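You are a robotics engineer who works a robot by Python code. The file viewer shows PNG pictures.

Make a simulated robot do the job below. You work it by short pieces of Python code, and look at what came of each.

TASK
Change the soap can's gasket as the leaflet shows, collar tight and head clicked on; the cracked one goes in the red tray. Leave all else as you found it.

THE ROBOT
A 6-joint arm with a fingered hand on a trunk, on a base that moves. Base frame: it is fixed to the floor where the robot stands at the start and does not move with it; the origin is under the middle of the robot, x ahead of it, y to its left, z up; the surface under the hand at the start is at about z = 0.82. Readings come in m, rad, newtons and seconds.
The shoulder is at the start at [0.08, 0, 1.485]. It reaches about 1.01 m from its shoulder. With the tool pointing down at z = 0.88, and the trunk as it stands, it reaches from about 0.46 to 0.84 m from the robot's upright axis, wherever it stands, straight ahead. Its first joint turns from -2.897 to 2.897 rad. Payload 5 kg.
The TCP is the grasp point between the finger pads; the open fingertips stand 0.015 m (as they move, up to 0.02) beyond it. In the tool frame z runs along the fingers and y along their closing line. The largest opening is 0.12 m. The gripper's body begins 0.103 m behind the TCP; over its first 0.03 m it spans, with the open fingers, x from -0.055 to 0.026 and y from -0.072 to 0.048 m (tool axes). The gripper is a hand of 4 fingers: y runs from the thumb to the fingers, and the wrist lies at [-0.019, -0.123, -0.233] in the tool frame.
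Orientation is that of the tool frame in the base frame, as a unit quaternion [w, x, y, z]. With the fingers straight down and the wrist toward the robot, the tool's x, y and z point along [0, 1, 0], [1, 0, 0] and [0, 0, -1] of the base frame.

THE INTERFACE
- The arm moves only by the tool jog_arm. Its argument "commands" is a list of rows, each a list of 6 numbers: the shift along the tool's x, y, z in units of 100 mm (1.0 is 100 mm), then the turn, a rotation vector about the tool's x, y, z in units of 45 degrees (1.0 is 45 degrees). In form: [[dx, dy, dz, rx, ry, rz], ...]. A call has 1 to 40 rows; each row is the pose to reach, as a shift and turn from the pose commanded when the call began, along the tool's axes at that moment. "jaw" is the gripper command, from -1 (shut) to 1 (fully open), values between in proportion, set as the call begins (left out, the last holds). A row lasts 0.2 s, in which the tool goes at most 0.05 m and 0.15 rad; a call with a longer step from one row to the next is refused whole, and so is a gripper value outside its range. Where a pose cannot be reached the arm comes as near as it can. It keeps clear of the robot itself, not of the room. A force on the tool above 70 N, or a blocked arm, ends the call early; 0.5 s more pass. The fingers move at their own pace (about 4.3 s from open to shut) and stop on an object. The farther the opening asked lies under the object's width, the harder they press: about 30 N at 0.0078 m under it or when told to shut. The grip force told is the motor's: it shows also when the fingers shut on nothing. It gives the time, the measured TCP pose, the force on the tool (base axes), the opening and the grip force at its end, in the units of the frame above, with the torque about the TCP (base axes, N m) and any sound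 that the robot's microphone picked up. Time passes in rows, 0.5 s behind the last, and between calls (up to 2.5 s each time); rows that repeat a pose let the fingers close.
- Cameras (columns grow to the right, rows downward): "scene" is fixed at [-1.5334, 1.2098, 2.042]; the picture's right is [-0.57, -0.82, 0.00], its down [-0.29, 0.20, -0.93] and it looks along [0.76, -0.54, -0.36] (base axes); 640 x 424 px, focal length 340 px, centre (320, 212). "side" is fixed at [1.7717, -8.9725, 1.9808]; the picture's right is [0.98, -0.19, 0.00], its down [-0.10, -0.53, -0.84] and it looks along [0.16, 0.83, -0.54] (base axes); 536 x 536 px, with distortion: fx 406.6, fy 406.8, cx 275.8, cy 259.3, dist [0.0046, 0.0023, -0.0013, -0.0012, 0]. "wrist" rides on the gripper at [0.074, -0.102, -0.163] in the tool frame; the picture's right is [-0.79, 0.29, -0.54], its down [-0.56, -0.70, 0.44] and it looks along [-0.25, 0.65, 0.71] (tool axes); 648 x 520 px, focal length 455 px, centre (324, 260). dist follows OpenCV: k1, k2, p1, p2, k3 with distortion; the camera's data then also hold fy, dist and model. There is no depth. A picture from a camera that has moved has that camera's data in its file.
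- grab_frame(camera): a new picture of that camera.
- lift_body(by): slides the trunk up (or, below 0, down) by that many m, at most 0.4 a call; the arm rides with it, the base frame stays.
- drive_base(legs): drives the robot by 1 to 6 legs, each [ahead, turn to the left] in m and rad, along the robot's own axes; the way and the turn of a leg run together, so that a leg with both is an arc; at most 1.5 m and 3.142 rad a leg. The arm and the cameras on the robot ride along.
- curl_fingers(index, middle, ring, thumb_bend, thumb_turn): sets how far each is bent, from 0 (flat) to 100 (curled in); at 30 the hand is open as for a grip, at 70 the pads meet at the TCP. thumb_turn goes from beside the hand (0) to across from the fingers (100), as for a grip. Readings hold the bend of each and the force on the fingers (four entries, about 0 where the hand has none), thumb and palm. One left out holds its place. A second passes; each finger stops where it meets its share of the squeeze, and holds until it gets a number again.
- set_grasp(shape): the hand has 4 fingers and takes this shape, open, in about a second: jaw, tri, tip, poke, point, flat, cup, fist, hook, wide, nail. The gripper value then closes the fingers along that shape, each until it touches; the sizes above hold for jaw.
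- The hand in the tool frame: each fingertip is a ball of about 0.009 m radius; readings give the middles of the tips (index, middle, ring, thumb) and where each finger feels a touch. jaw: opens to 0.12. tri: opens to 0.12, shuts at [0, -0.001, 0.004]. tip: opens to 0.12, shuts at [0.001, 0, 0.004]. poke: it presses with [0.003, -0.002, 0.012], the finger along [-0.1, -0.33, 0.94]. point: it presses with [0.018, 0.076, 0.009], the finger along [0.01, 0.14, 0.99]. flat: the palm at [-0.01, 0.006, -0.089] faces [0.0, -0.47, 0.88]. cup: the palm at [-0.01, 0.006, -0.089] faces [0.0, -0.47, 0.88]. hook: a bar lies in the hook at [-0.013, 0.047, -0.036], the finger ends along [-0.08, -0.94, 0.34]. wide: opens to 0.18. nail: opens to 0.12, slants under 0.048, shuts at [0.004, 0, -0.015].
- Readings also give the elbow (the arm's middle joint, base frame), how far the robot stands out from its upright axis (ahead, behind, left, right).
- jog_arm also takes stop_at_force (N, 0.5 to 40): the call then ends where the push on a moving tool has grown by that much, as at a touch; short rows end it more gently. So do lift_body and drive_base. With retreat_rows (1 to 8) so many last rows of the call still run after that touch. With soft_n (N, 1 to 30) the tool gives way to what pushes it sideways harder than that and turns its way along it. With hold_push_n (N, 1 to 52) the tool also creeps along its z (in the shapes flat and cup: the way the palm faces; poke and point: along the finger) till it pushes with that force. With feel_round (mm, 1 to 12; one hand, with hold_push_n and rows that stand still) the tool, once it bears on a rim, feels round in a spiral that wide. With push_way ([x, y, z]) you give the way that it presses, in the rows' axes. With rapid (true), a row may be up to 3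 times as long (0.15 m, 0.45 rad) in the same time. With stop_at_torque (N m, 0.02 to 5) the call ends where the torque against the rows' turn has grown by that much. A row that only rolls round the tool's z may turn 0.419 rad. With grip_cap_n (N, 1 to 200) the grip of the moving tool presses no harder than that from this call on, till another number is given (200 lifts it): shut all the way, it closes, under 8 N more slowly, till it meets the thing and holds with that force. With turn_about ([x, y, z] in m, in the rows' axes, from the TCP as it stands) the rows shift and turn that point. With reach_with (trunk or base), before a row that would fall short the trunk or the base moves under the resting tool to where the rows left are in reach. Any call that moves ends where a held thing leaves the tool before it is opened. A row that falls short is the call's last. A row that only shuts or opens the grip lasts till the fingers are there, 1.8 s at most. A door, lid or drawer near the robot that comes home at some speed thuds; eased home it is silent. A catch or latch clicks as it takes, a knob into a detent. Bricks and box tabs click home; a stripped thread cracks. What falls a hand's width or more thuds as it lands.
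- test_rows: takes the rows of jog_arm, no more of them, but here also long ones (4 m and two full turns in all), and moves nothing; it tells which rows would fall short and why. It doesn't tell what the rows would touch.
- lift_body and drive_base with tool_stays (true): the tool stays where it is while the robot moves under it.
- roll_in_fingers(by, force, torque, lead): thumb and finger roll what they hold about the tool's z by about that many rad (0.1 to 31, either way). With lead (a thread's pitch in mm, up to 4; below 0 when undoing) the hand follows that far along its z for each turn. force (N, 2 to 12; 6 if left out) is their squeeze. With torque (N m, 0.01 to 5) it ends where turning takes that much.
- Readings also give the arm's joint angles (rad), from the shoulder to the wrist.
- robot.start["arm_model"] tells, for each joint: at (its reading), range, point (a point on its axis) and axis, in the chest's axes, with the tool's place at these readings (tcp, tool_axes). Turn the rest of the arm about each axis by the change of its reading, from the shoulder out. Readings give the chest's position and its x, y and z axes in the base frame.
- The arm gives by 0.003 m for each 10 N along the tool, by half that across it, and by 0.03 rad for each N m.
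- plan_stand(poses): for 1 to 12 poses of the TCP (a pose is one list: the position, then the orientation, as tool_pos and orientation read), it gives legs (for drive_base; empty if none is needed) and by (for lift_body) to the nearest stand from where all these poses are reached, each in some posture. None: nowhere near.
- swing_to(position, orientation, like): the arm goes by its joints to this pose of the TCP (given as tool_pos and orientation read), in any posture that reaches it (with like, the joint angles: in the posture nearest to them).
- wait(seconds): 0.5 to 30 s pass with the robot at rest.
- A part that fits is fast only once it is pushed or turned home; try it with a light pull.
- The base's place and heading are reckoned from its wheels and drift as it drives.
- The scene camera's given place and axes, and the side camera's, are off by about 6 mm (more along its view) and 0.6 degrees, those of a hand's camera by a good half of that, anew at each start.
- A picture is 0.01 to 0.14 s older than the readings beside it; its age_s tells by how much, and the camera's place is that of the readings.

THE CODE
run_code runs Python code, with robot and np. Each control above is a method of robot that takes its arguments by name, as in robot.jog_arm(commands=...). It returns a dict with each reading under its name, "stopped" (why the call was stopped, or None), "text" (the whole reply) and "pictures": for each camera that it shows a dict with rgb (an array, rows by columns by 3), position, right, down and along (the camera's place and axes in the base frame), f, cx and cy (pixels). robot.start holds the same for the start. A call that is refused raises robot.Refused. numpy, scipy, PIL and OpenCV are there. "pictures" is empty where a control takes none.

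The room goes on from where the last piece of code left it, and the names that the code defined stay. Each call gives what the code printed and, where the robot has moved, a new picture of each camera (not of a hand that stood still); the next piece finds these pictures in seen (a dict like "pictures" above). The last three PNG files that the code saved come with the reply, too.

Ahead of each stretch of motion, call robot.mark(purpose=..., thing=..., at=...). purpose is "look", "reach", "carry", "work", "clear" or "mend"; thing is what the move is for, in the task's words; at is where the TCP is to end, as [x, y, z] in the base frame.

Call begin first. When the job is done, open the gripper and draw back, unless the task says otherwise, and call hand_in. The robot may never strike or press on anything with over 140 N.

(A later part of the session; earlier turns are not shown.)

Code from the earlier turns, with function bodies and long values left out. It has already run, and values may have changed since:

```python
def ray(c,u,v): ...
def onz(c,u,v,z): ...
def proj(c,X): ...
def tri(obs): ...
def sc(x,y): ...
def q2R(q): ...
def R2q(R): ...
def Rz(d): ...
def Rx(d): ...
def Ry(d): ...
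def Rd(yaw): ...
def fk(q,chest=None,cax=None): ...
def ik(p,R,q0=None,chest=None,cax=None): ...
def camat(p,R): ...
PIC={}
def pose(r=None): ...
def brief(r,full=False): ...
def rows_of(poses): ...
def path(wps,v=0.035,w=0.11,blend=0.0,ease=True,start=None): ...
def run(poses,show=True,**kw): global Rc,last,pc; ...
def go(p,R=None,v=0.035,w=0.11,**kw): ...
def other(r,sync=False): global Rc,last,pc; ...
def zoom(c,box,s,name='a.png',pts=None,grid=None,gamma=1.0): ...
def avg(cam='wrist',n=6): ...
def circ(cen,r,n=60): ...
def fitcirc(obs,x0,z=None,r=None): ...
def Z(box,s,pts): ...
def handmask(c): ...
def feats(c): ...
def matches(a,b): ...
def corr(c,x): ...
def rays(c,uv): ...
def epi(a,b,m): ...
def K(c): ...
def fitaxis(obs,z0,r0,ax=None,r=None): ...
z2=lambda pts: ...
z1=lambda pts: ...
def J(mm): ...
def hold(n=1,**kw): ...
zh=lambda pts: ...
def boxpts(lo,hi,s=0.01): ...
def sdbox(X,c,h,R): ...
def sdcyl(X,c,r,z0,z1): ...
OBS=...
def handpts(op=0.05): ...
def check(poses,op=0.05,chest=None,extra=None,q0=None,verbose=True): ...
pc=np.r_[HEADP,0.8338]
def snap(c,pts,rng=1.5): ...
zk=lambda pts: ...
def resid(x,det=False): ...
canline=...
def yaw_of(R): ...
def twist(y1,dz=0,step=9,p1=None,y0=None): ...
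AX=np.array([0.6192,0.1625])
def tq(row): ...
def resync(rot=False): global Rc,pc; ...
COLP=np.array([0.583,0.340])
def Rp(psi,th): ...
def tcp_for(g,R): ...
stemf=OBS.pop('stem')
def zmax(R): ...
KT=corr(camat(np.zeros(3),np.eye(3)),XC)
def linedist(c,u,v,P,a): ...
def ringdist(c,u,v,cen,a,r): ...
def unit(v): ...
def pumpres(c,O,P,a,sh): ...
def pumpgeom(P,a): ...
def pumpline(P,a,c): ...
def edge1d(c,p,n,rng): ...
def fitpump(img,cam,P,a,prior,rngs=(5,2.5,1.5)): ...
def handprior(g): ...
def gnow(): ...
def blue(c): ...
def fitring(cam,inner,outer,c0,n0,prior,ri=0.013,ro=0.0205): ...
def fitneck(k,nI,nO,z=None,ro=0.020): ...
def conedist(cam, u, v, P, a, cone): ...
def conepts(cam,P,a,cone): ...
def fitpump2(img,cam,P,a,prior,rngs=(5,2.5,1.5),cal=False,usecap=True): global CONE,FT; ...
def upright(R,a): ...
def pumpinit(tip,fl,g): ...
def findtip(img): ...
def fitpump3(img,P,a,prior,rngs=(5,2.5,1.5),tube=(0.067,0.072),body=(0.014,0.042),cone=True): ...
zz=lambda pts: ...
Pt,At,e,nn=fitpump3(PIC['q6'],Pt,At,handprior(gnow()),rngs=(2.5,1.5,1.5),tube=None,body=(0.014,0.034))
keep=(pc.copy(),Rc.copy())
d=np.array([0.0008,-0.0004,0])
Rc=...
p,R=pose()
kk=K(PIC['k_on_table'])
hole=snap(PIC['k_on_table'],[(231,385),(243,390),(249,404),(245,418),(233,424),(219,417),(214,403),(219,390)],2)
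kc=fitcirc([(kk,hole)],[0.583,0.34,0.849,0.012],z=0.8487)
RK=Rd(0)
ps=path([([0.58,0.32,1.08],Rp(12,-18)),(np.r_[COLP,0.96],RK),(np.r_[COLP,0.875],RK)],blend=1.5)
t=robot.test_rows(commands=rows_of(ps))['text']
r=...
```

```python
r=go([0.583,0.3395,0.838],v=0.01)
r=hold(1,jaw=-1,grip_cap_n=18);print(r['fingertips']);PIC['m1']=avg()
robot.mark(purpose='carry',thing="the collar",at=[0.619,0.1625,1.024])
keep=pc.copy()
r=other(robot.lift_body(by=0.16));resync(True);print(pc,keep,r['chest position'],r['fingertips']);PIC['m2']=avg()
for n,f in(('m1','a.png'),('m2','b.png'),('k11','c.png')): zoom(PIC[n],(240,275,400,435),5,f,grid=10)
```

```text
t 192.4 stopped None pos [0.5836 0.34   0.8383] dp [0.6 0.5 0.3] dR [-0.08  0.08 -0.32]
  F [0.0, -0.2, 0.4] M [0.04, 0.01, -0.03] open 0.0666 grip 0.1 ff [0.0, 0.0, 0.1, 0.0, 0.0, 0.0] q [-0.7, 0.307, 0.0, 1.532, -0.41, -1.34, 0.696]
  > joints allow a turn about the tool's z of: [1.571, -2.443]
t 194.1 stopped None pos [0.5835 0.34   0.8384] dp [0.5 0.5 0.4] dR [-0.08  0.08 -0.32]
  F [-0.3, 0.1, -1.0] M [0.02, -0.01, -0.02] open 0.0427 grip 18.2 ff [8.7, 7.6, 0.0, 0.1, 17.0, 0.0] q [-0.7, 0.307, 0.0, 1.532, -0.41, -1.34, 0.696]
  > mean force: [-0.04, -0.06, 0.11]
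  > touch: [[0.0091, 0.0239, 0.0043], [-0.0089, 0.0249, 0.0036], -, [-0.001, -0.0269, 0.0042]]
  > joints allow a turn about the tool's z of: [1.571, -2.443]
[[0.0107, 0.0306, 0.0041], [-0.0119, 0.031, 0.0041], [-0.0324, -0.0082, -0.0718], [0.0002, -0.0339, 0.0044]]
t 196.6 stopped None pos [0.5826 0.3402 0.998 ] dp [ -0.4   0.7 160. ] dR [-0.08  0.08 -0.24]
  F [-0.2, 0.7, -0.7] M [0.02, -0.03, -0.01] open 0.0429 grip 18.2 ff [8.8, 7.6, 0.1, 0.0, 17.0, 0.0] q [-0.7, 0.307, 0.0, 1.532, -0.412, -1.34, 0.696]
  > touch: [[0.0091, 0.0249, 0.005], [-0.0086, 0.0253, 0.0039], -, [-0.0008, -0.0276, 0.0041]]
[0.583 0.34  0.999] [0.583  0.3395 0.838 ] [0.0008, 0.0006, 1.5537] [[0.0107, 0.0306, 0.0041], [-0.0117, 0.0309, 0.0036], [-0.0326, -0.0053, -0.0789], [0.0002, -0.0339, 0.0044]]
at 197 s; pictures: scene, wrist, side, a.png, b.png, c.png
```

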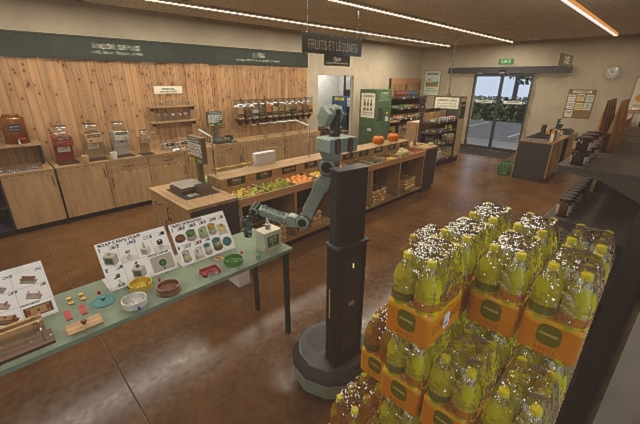

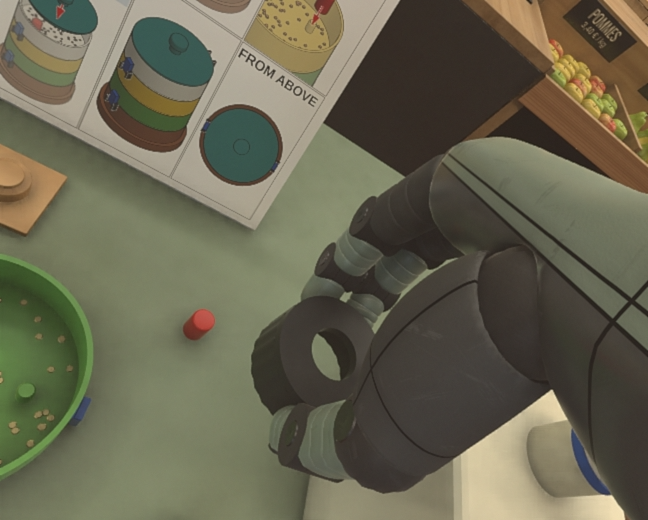

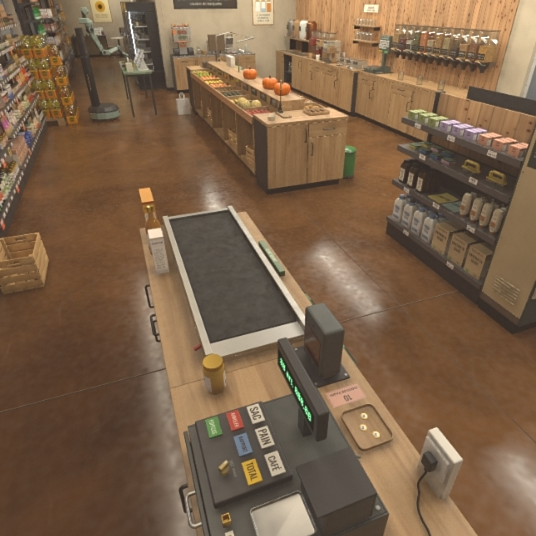

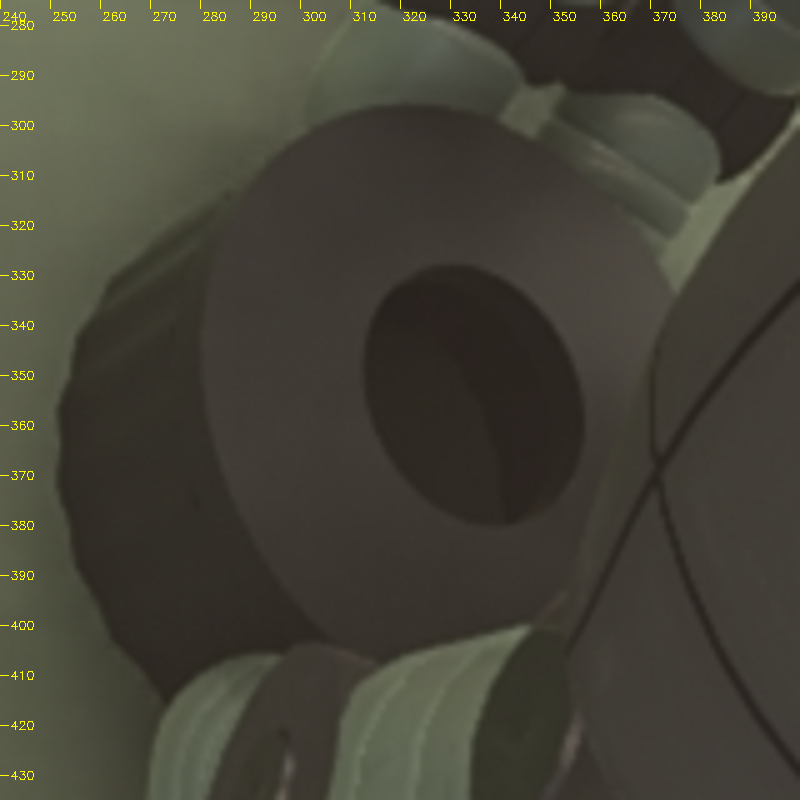

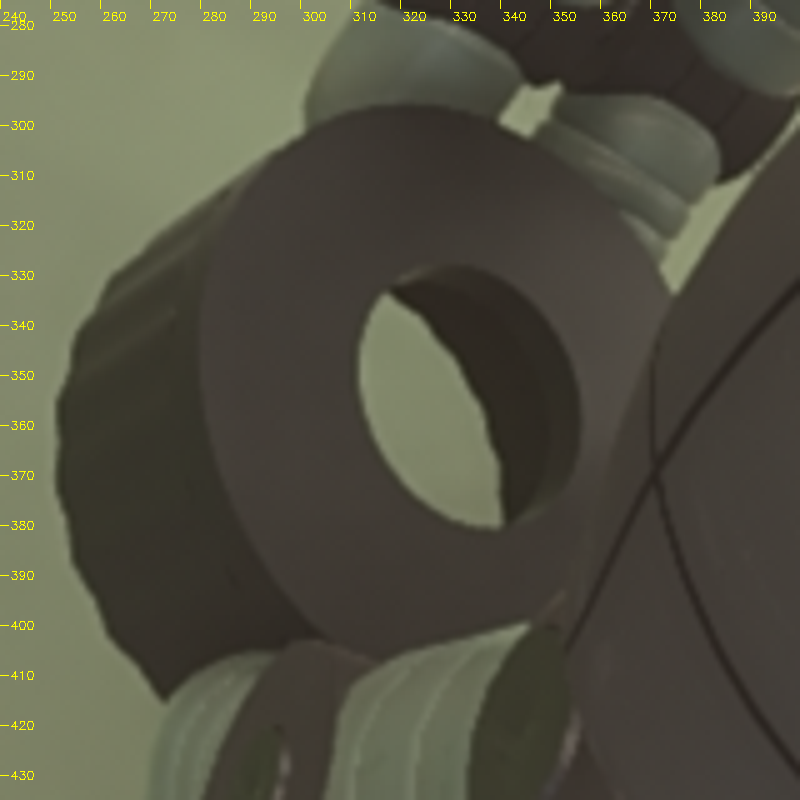

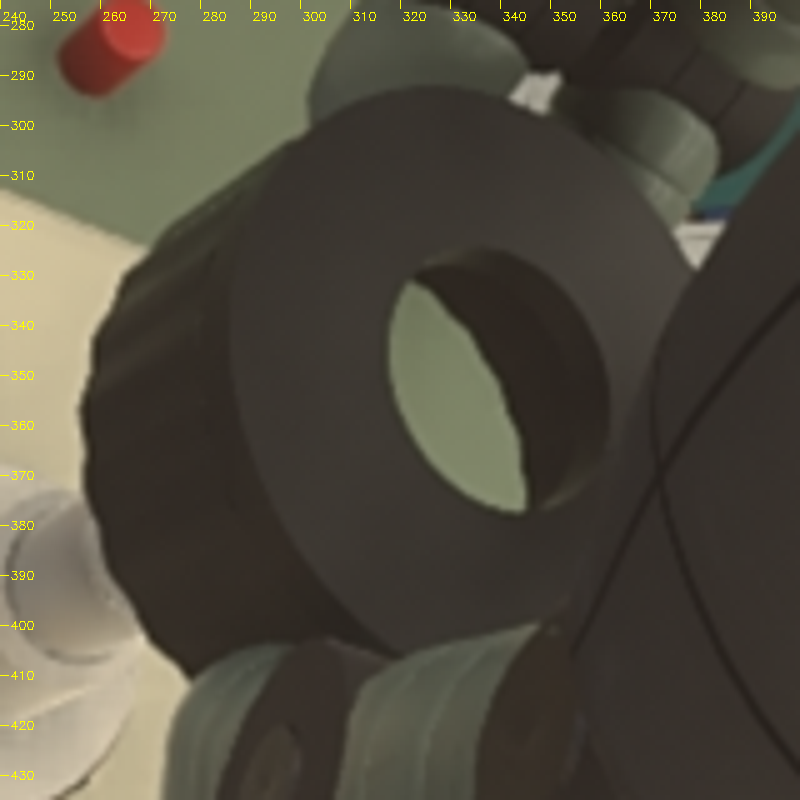

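```python
zz=lambda pts:snap(PIC['m1'],Z((240,275),5,pts),1.0)
hI=zz([(455,263),(400,280),(368,330),(366,400),(395,470),(445,515),(500,526),(555,500),(584,430),(570,350),(520,287)])
for z in(-0.007,-0.0085,-0.01): print(fitcirc([(KT,hI)],[0,0,0,0.011],z=z))
CT=fitcirc([(KT,hI)],[0,0,0,0.011],z=-0.008)[0][:3]
R1=Rd(95);axy=np.array([0.6192,0.1625])-(R1@CT)[:2]
ps=path([([0.585,0.32,1.11],Rd(25)),(np.r_[axy+[-0.005,0.03],1.118],Rd(82)),(np.r_[axy,1.112],Rd(90))],blend=1.2,w=0.13)
ps+=path([(np.r_[axy,1.046],R1)],v=0.008,start=ps[-1])
check(ps,0.05,extra=(circ([0,0,0.018],0.027,16),0));t=robot.test_rows(commands=rows_of(ps))['text'];print(t)
if t.startswith('every'):
    r=run(ps);print(r['fingertips']);PIC['m3']=avg();k=K(PIC['m3']);p,R=pose();c_=p+R@CT;print(c_)
    zoom(k,(230,275,400,435),6,'a.png',grid=10,pts=np.r_[proj(k,circ(c_,0.0113)),proj(k,circ(np.r_[c_[:2],1.061],0.0079,30)),proj(k,circ(np.r_[c_[:2],1.074],0.0054,30))])
```

```text
(array([-0.0011,  0.0003, -0.007 ,  0.0114]), 0.066)
(array([-0.0004, -0.0006, -0.0085,  0.0113]), 0.066)
(array([ 0.0004, -0.0016, -0.01  ,  0.0112]), 0.065)
n 24 ik err 0.0 qmin [-0.68  0.3   0.    1.35 -0.37 -1.91 -1.4 ] qmax [-0.07  0.53  0.    1.85  0.69 -1.36  0.61] maxstep 0.17
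   {('held', 'stem'): (0.015, 16), ('hand', 'stem'): (-0.004, 23), ('hand', 'neck'): (0.018, 23), ('held', 'neck'): (0.011, 23)}
every row is in reach
fingertips at the last pose, as now bent (base frame): [[0.605, 0.192, 1.041], [0.628, 0.194, 1.042], [0.652, 0.16, 1.124], [0.621, 0.129, 1.042]]
t 201.8 stopped None pos [0.6203 0.1615 1.0463] dp [ 1.7672 -1.2412  0.3   ] dR [ 0.    0.   -0.19]
  F [-1.1, 0.2, -0.3] M [0.01, 0.02, 0.01] open 0.0429 grip 17.6 ff [10.4, 8.5, 0.0, 0.0, 17.4, 0.0] q [-0.072, 0.515, 0.0, 1.346, 0.668, -1.808, -1.403]
  > touch: [[0.0086, 0.0231, 0.0052], [-0.0084, 0.024, 0.0048], -, [0.0003, -0.0278, 0.0035]]
  > joints allow a turn about the tool's z of: [2.967, -0.524]
[[0.0107, 0.0306, 0.0041], [-0.0104, 0.0301, 0.0059], [-0.0326, -0.0053, -0.0789], [0.0004, -0.0356, 0.0043]]
[0.621  0.1613 1.0543]
at 202 s; pictures: scene, wrist, side, a.png
```

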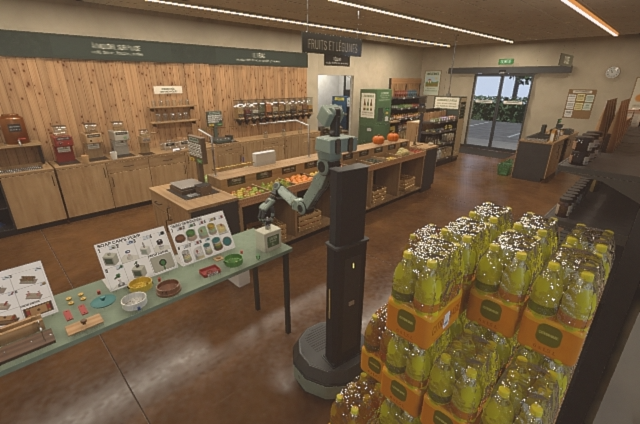

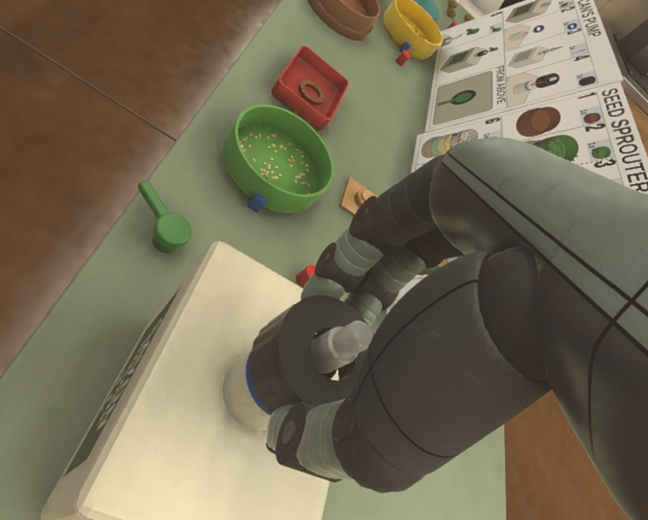

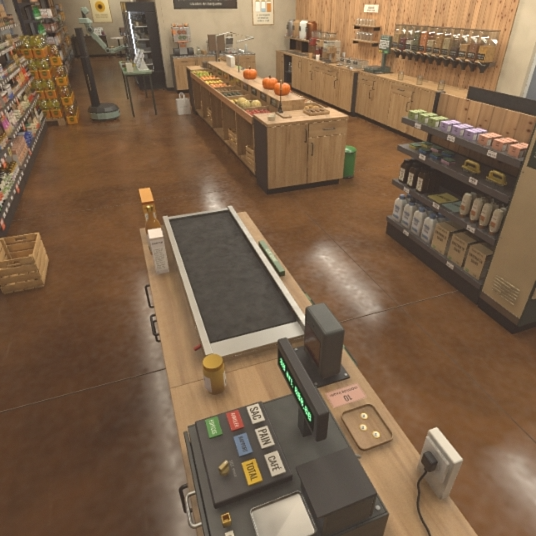

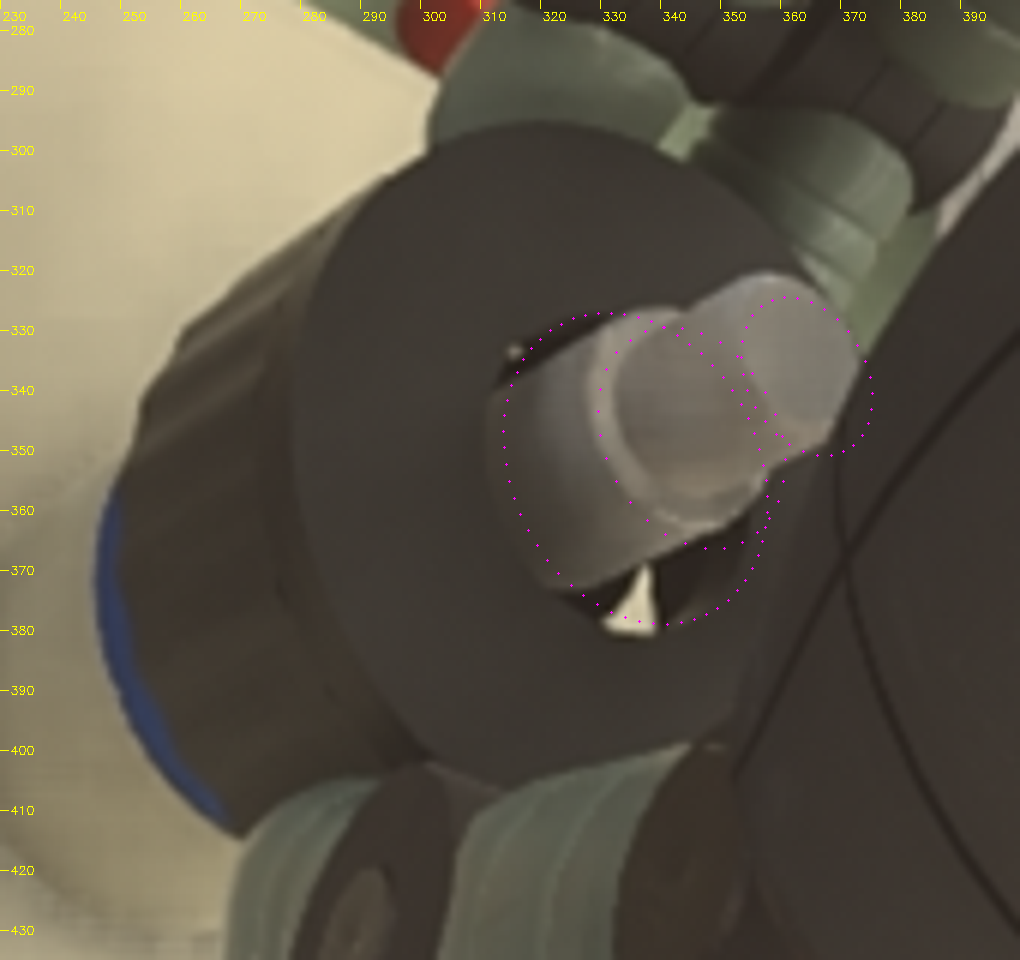

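```python
k=K(PIC['m3']);zz=lambda pts:snap(PIC['m3'],Z((230,275),6,pts),1.0)
co=fitcirc([(k,zz([(450,142),(500,124),(550,121),(600,129),(650,145),(720,187),(780,245),(295,400),(320,600),(385,720)]))],[0.62,0.16,1.054,0.026],z=1.0543,r=0.0262)
s1=fitcirc([(k,zz([(745,276),(775,272),(810,285),(840,318),(856,355)]))],[0.62,0.16,1.074,0.005],z=1.074,r=0.0054)
s2=fitcirc([(k,zz([(630,310),(660,307),(600,335),(588,390),(605,465),(650,522),(700,535),(750,512)]))],[0.62,0.16,1.061,0.008],z=1.061,r=0.0078)
print(co,s1,s2)
d=np.r_[(s1[0][:2]+2*s2[0][:2])/3-co[0][:2],0];print(d)
if np.linalg.norm(d)<0.004:
    d*=0.85
    ps=[(pc+d*0.6,Rc),(pc+d+[0,0,-0.001],Rc)]+[(pc+d+[0,0,-z],Rc) for z in np.arange(0.003,0.0305,0.002)]
    r=run(ps,stop_at_force=3.5);print(r['fingertips'])
    if r['stopped']: resync();Rc=R1
    print(pc);PIC['m4']=avg();zoom(PIC['m4'],(230,275,400,435),6,'a.png',grid=10)
```

```text
(array([0.6194, 0.1601, 1.0543, 0.0262]), 0.34) (array([0.6194, 0.1622, 1.074 , 0.0054]), 0.266) (array([0.6195, 0.1618, 1.061 , 0.0078]), 0.292)
[0.0001 0.0018 0.    ]
t 205.2 stopped stopped in row 15: the force on the tool changed by as much as was asked; the commanded pose now lies on the row's line, as far along as the tool got pos [0.6168 0.1631 1.0243] dp [0. 0. 0.] dR [0. 0. 0.]
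  F [1.5, -1.1, 0.6] M [-0.04, -0.03, -0.04] open 0.0433 grip 17.9 ff [9.4, 9.5, 0.0, 0.0, 18.9, 0.0] q [-0.077, 0.503, 0.0, 1.302, 0.658, -1.761, -1.435]
  > touch: [[0.009, 0.0221, 0.0057], [-0.0071, 0.0253, 0.0036], -, [-0.0011, -0.0274, 0.0041]]
  > joints allow a turn about the tool's z of: [3.142, -1.571]
  > stopped in row 15: the force on the tool changed by as much as was asked; the commanded pose now lies on the row's line, as far along as the tool got
[[0.0108, 0.0289, 0.0058], [-0.0119, 0.0301, 0.004], [-0.0326, -0.0053, -0.0789], [-0.0003, -0.0348, 0.004]]
[0.6186 0.164  1.024 ]
at 205 s; pictures: scene, wrist, side, a.png
```

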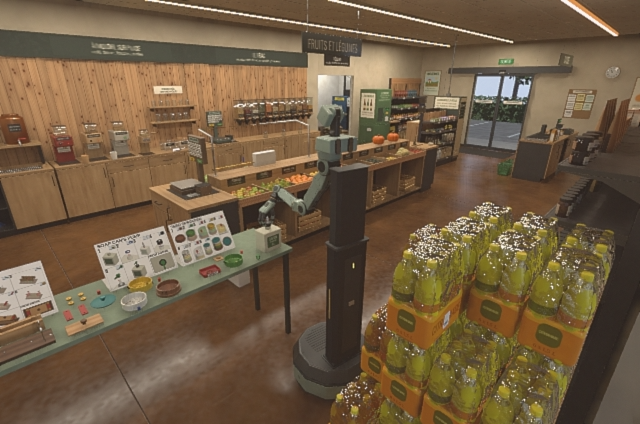

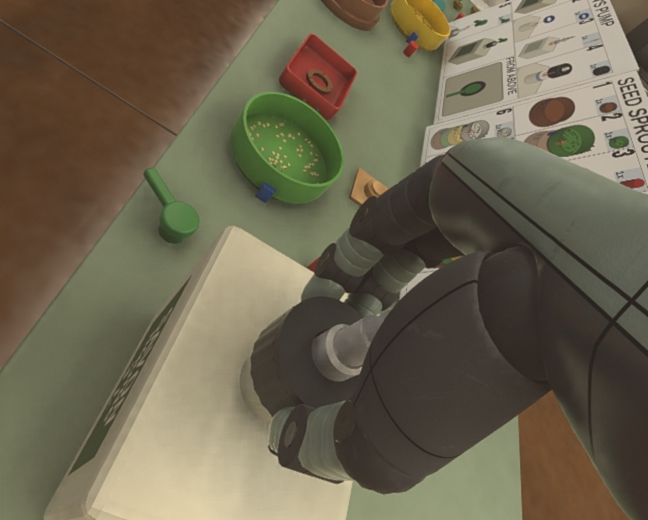

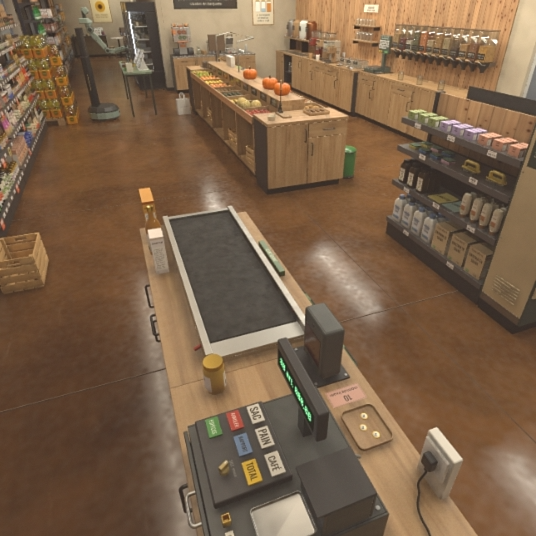

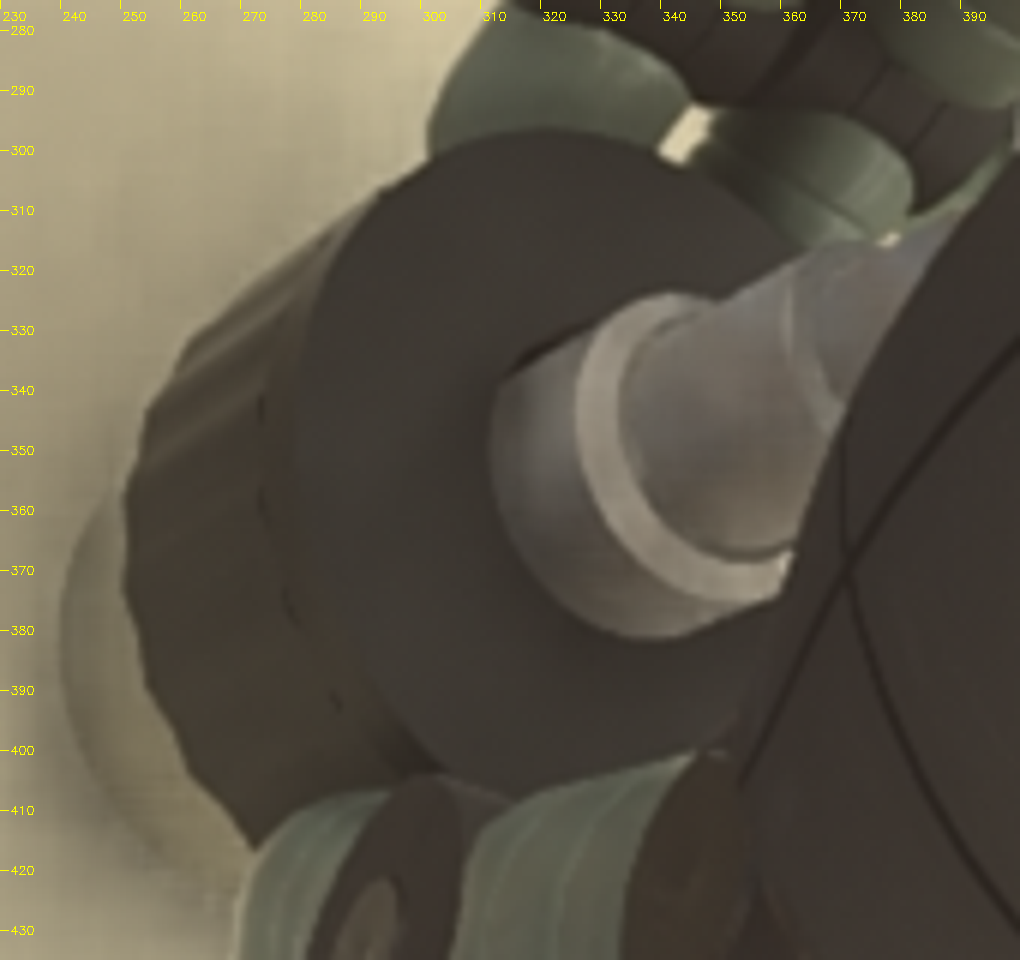

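```python
def screw(y1,z1,ct=(0,-0.0008),step=8.4,pre=0.0,y0=None):
    y0=yaw_of(Rc) if y0 is None else y0
    n=int(np.ceil(abs(y1-y0)/step+1));sp=np.ones(n);sp[0]=sp[-1]=0.5;t=np.cumsum(sp)/sp.sum();out=[]
    for i,s in enumerate(t):
        R=Rd(y0+(y1-y0)*s);xy=AX-(R@np.r_[ct,0])[:2];b=min(1,(i+1)/3)
        out.append((np.r_[pc[:2]*(1-b)+xy*b,pc[2]+(z1+pre-pc[2])*s-pre*b],R))
    return out
robot.mark(purpose='work',thing="the collar",at=[0.6192,0.1625,1.014])
ps=screw(-83,1.0205,ct=(0,-0.0012),pre=0.0015)
t=robot.test_rows(commands=rows_of(ps))['text'];print(t)
if t.startswith('every'):
    r=run(ps,stop_at_torque=0.25);print(r['fingertips'])
    if r['stopped']: resync(True)
    print(pc,yaw_of(Rc));PIC['m5']=avg();k=K(PIC['m5'])
    zoom(k,(230,275,400,435),6,'a.png',grid=10);zoom(PIC['k9'],(230,275,400,435),6,'b.png',grid=10)
```

```text
every row is in reach
fingertips at the last pose, as now bent (base frame): [[0.634, 0.134, 1.016], [0.612, 0.13, 1.017], [0.586, 0.162, 1.099], [0.615, 0.196, 1.017]]
t 210.1 stopped None pos [0.6187 0.1619 1.0214] dp [-0.6462  0.5911  0.9   ] dR [-0.09 -0.46  0.11]
  F [-1.9, -2.3, 3.7] M [0.05, 0.08, 0.04] open 0.043 grip 17.5 ff [10.1, 9.6, 0.0, 0.0, 16.8, 0.1] q [-0.51, 0.52, 0.0, 1.264, -0.653, -1.965, 1.758]
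  > touch: [[0.0103, 0.0239, 0.0053], [-0.0076, 0.0251, 0.0054], -, [0.0012, -0.0262, 0.0048]]
  > joints allow a turn about the tool's z of: [0.0, -4.712]
[[0.0108, 0.0297, 0.0051], [-0.0102, 0.0301, 0.0047], [-0.0326, -0.0053, -0.0789], [0.0009, -0.034, 0.0039]]
[0.6193 0.1613 1.0205] -83.0
at 210 s; pictures: scene, wrist, side, a.png, b.png
```

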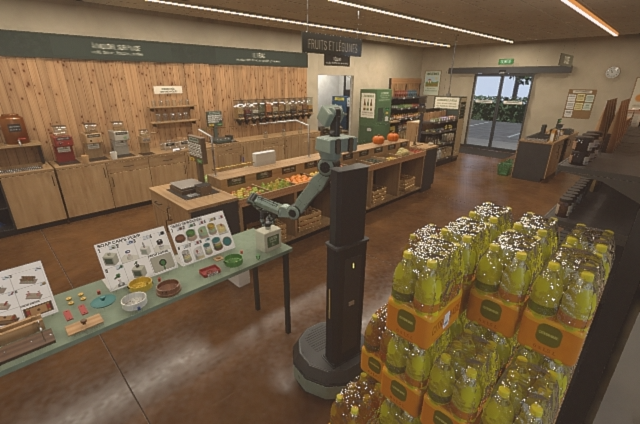

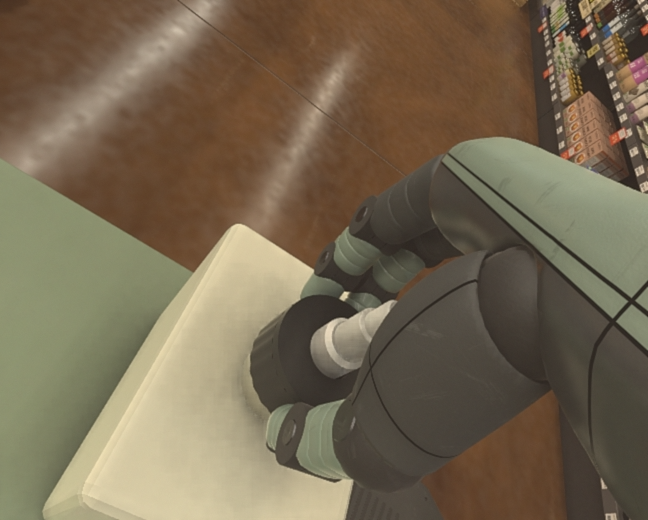

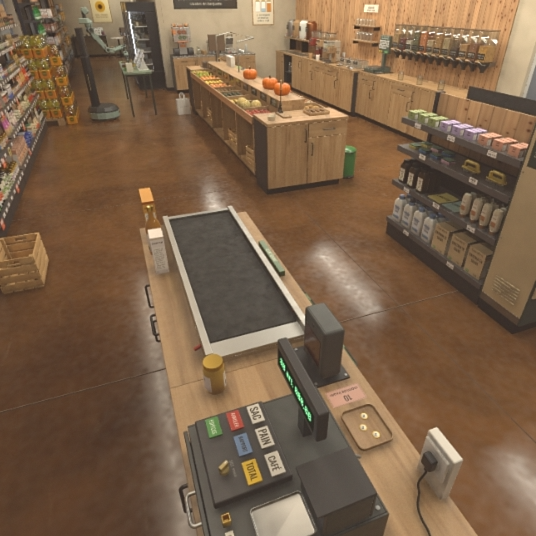

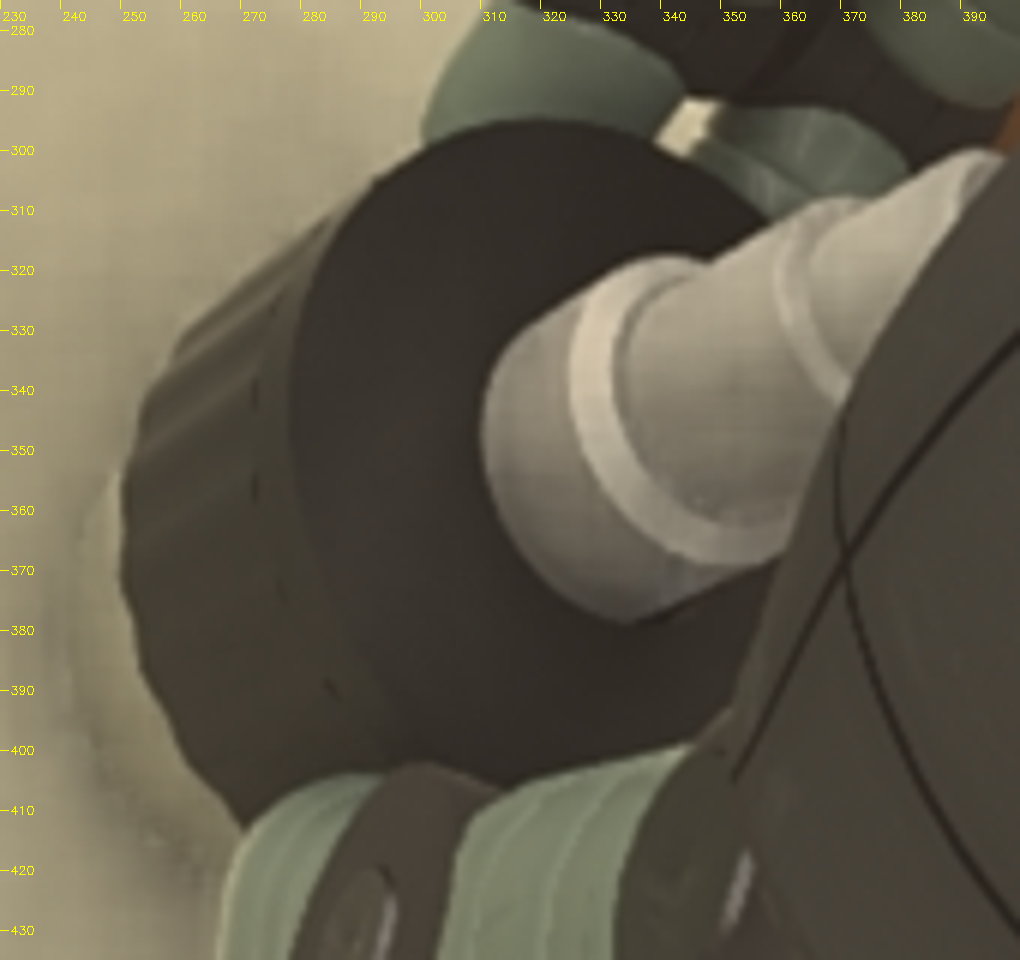

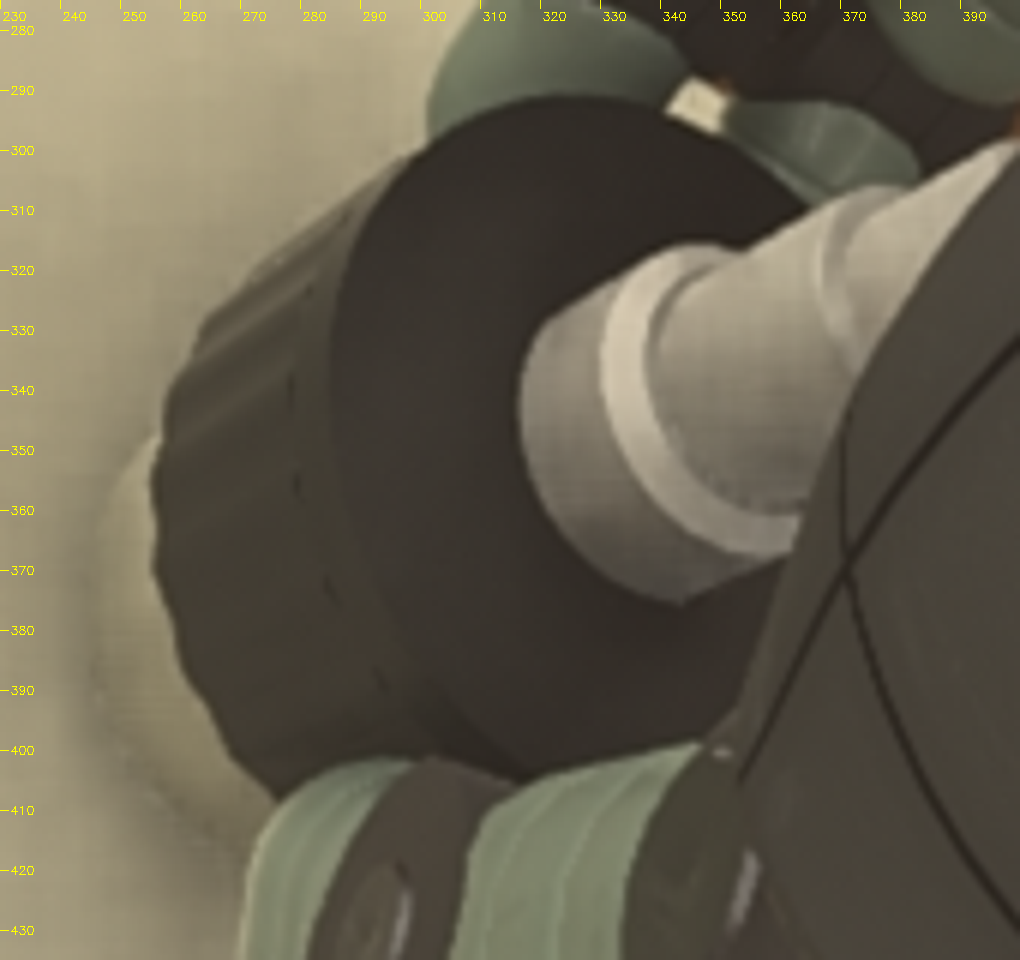

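```python
for z0 in (1.0195,1.0173):
    r=hold(3,jaw=J(62),show=False)
    r=run(twist(115,p1=np.r_[AX,z0],step=16),jaw=J(66),show=False)
    r=hold(1,jaw=-1,grip_cap_n=18,show=False)
    r=run(screw(-80,z0-0.0028,ct=(0,0),pre=0.0006),stop_at_torque=0.25)
    if r['stopped']: resync(True);break
print(pc,yaw_of(Rc));PIC['m6']=avg();k=K(PIC['m6'])
zoom(k,(230,275,400,435),6,'a.png',grid=10);zoom(PIC['k1'],(230,275,400,435),6,'b.png',grid=10)
```

```text
t 222.6 stopped None pos [0.6198 0.1631 1.0172] dp [0.6 0.6 0.5] dR [ 0.03 -0.34  0.1 ]
  F [-0.5, -1.7, -0.5] M [0.03, 0.02, 0.05] open 0.0435 grip 17.7 ff [10.2, 8.8, 0.0, 0.1, 17.2, 0.0] q [-0.513, 0.501, 0.0, 1.281, -0.658, -1.937, 1.716]
  > touch: [[0.0087, 0.025, 0.0052], [-0.0086, 0.0252, 0.0031], -, [-0.0008, -0.0273, 0.0027]]
  > joints allow a turn about the tool's z of: [0.175, -4.712]
t 234.7 stopped None pos [0.6189 0.161  1.0157] dp [-0.3 -1.5  1.2] dR [ 0.04 -0.46 -0.13]
  F [-1.9, -2.7, 2.9] M [-0.05, 0.01, 0.0] open 0.0431 grip 18.0 ff [9.1, 9.8, 0.0, 0.0, 17.2, 0.0] q [-0.513, 0.503, 0.0, 1.274, -0.656, -1.934, 1.723]
  > touch: [[0.0087, 0.0251, 0.0046], [-0.0103, 0.0244, 0.005], -, [0.0007, -0.027, 0.0033]]
  > joints allow a turn about the tool's z of: [0.175, -4.363]
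[0.6192 0.1625 1.0145] -80.0
at 235 s; pictures: scene, wrist, side, a.png, b.png
```

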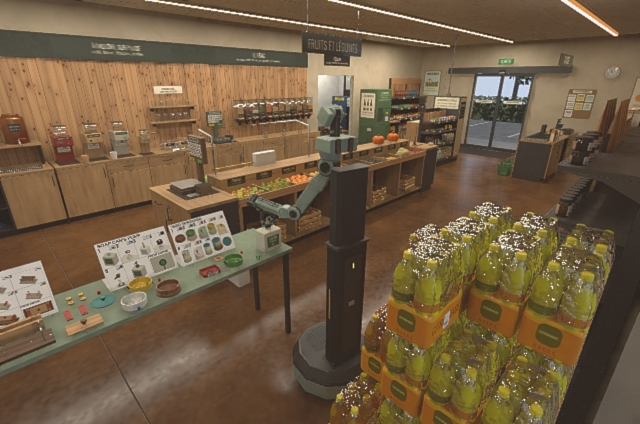

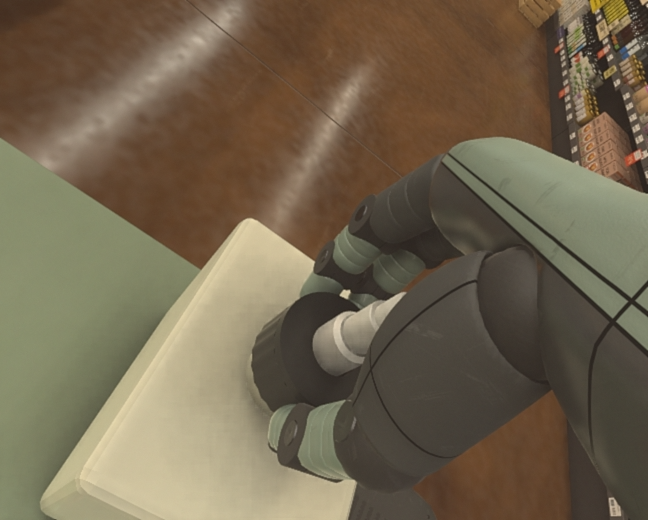

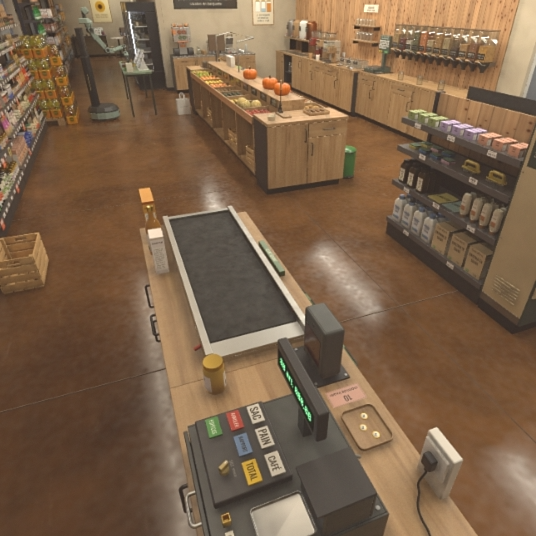

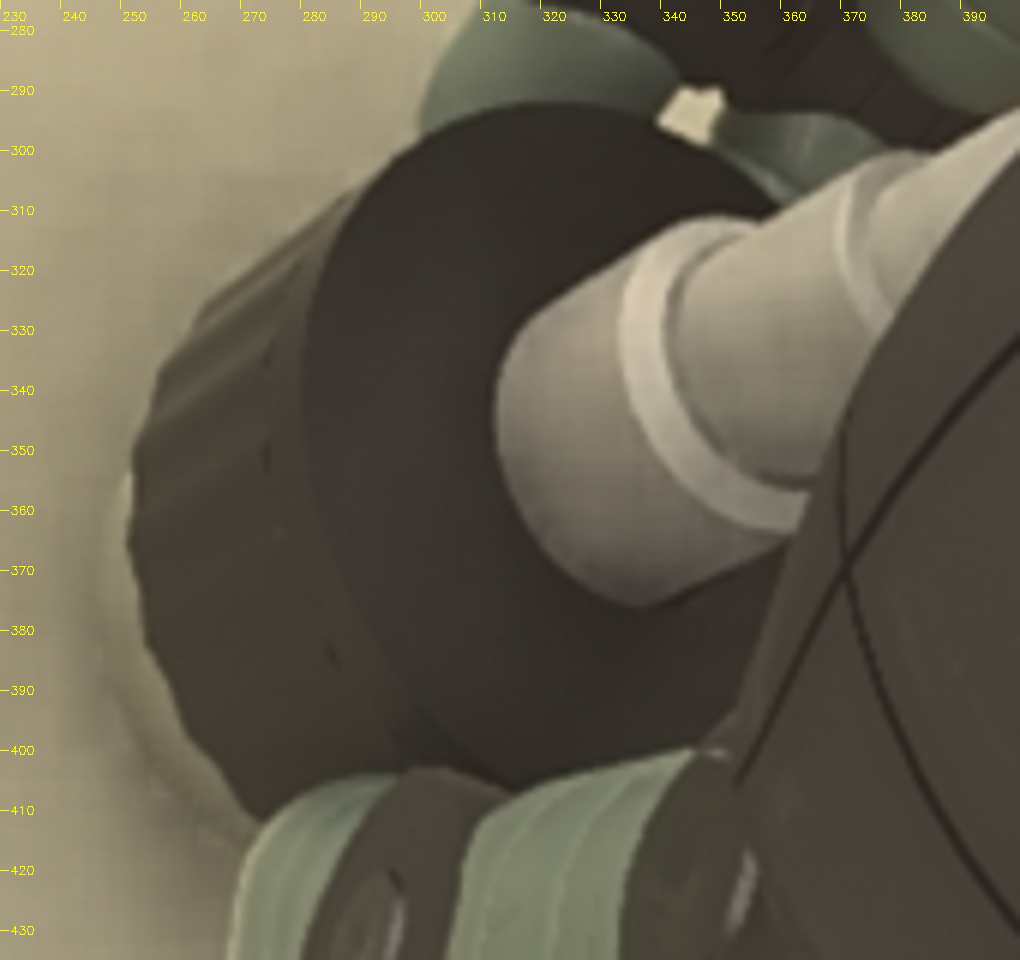

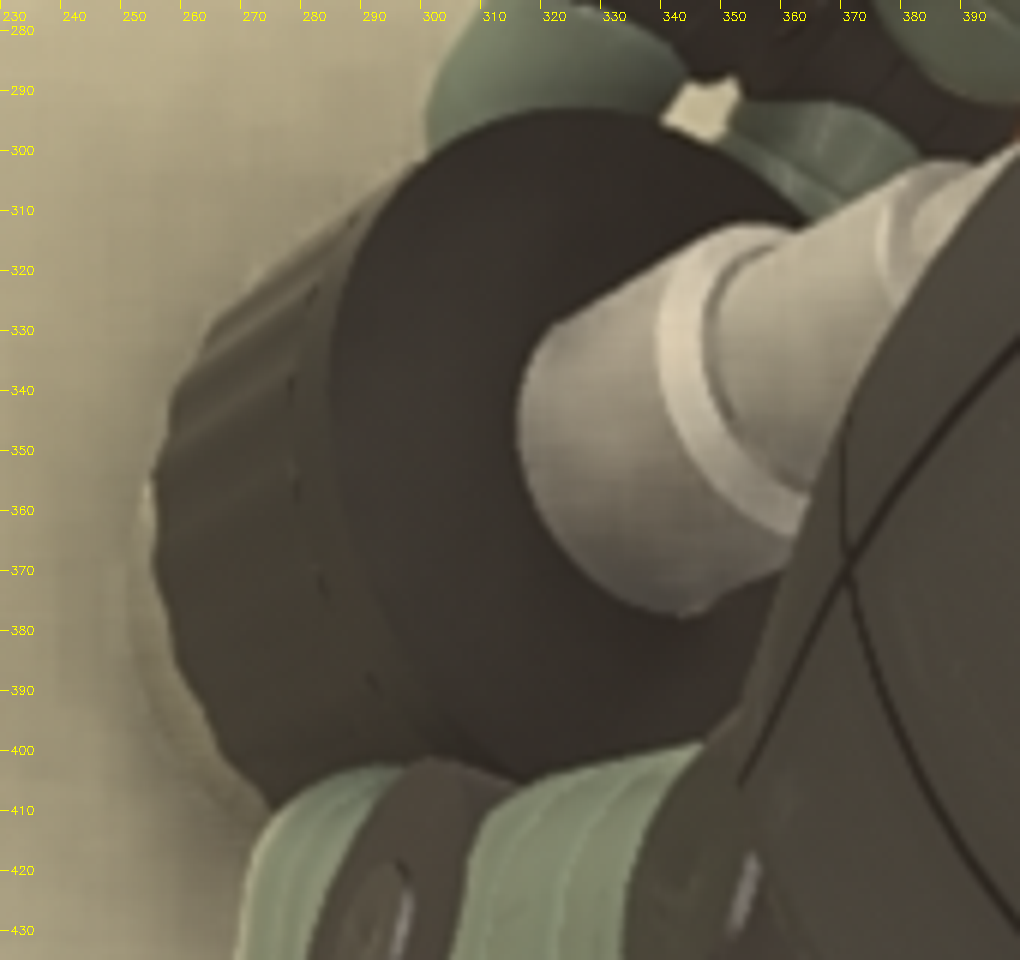

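```python
r=hold(3,jaw=J(62),show=False)
r=run(twist(125,p1=np.r_[AX,1.0155],step=16),jaw=J(66),show=False)
r=hold(1,jaw=-1,grip_cap_n=28);PIC['m7']=avg()
ys=np.r_[121,np.arange(113,0,-8.4),np.arange(-1,-76,-3.2)]
ps=[(np.r_[AX,1.0152-(125-y)/360*0.004],Rd(y)) for y in ys];print(len(ps))
r=run(ps,stop_at_torque=0.3);print(r['fingertips'])
if r['stopped']: resync(True)
print(pc,yaw_of(Rc),yaw_of(pose()[1]));PIC['m8']=avg();k=K(PIC['m8'])
zoom(k,(230,275,400,435),6,'a.png',grid=10);zoom(PIC['m7'],(230,275,400,435),6,'b.png',grid=10);zoom(k,(20,170,460,520),2.4,'c.png',pts=proj(k,canline()))
```

```text
t 241.4 stopped None pos [0.619  0.1627 1.015 ] dp [-0.2  0.2 -0.5] dR [ 0.   0.  -0.2]
  F [-0.3, 0.5, 0.6] M [0.01, -0.03, 0.04] open 0.0419 grip 28.1 ff [13.7, 12.2, 0.1, 0.1, 26.7, 0.0] q [-0.115, 0.686, 0.0, 0.951, 0.599, -1.915, -1.939]
  > mean force: [-0.35, 0.5, 0.24]
  > touch: [[0.0091, 0.0245, 0.005], [-0.0096, 0.0236, 0.0042], -, [0.0001, -0.0268, 0.003]]
  > joints allow a turn about the tool's z of: [3.665, -0.873]
39
t 248.8 stopped stopped in row 33: the torque grew by the amount asked; the commanded pose is now the measured one pos [0.6197 0.1624 1.0137] dp [0. 0. 0.] dR [0. 0. 0.]
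  F [0.5, -0.6, 1.1] M [0.01, 0.03, 0.34] open 0.0411 grip 28.6 ff [16.0, 13.3, 0.1, 0.0, 27.3, 0.0] q [-0.506, 0.351, 0.0, 1.51, -0.648, -1.71, 1.271]
  > touch: [[0.0086, 0.0246, 0.0057], [-0.01, 0.0249, 0.0053], -, [-0.0006, -0.0273, 0.0025]]
  > joints allow a turn about the tool's z of: [0.698, -4.014]
  > stopped in row 33: the torque grew by the amount asked; the commanded pose is now the measured one
[[0.0114, 0.0298, 0.0051], [-0.0109, 0.0308, 0.0046], [-0.0331, -0.0043, -0.0784], [-0.0017, -0.0329, 0.0033]]
[0.6194 0.1628 1.014 ] -52.77271675129959 -52.079407484976954
at 249 s; pictures: scene, wrist, side, a.png, b.png, c.png
```

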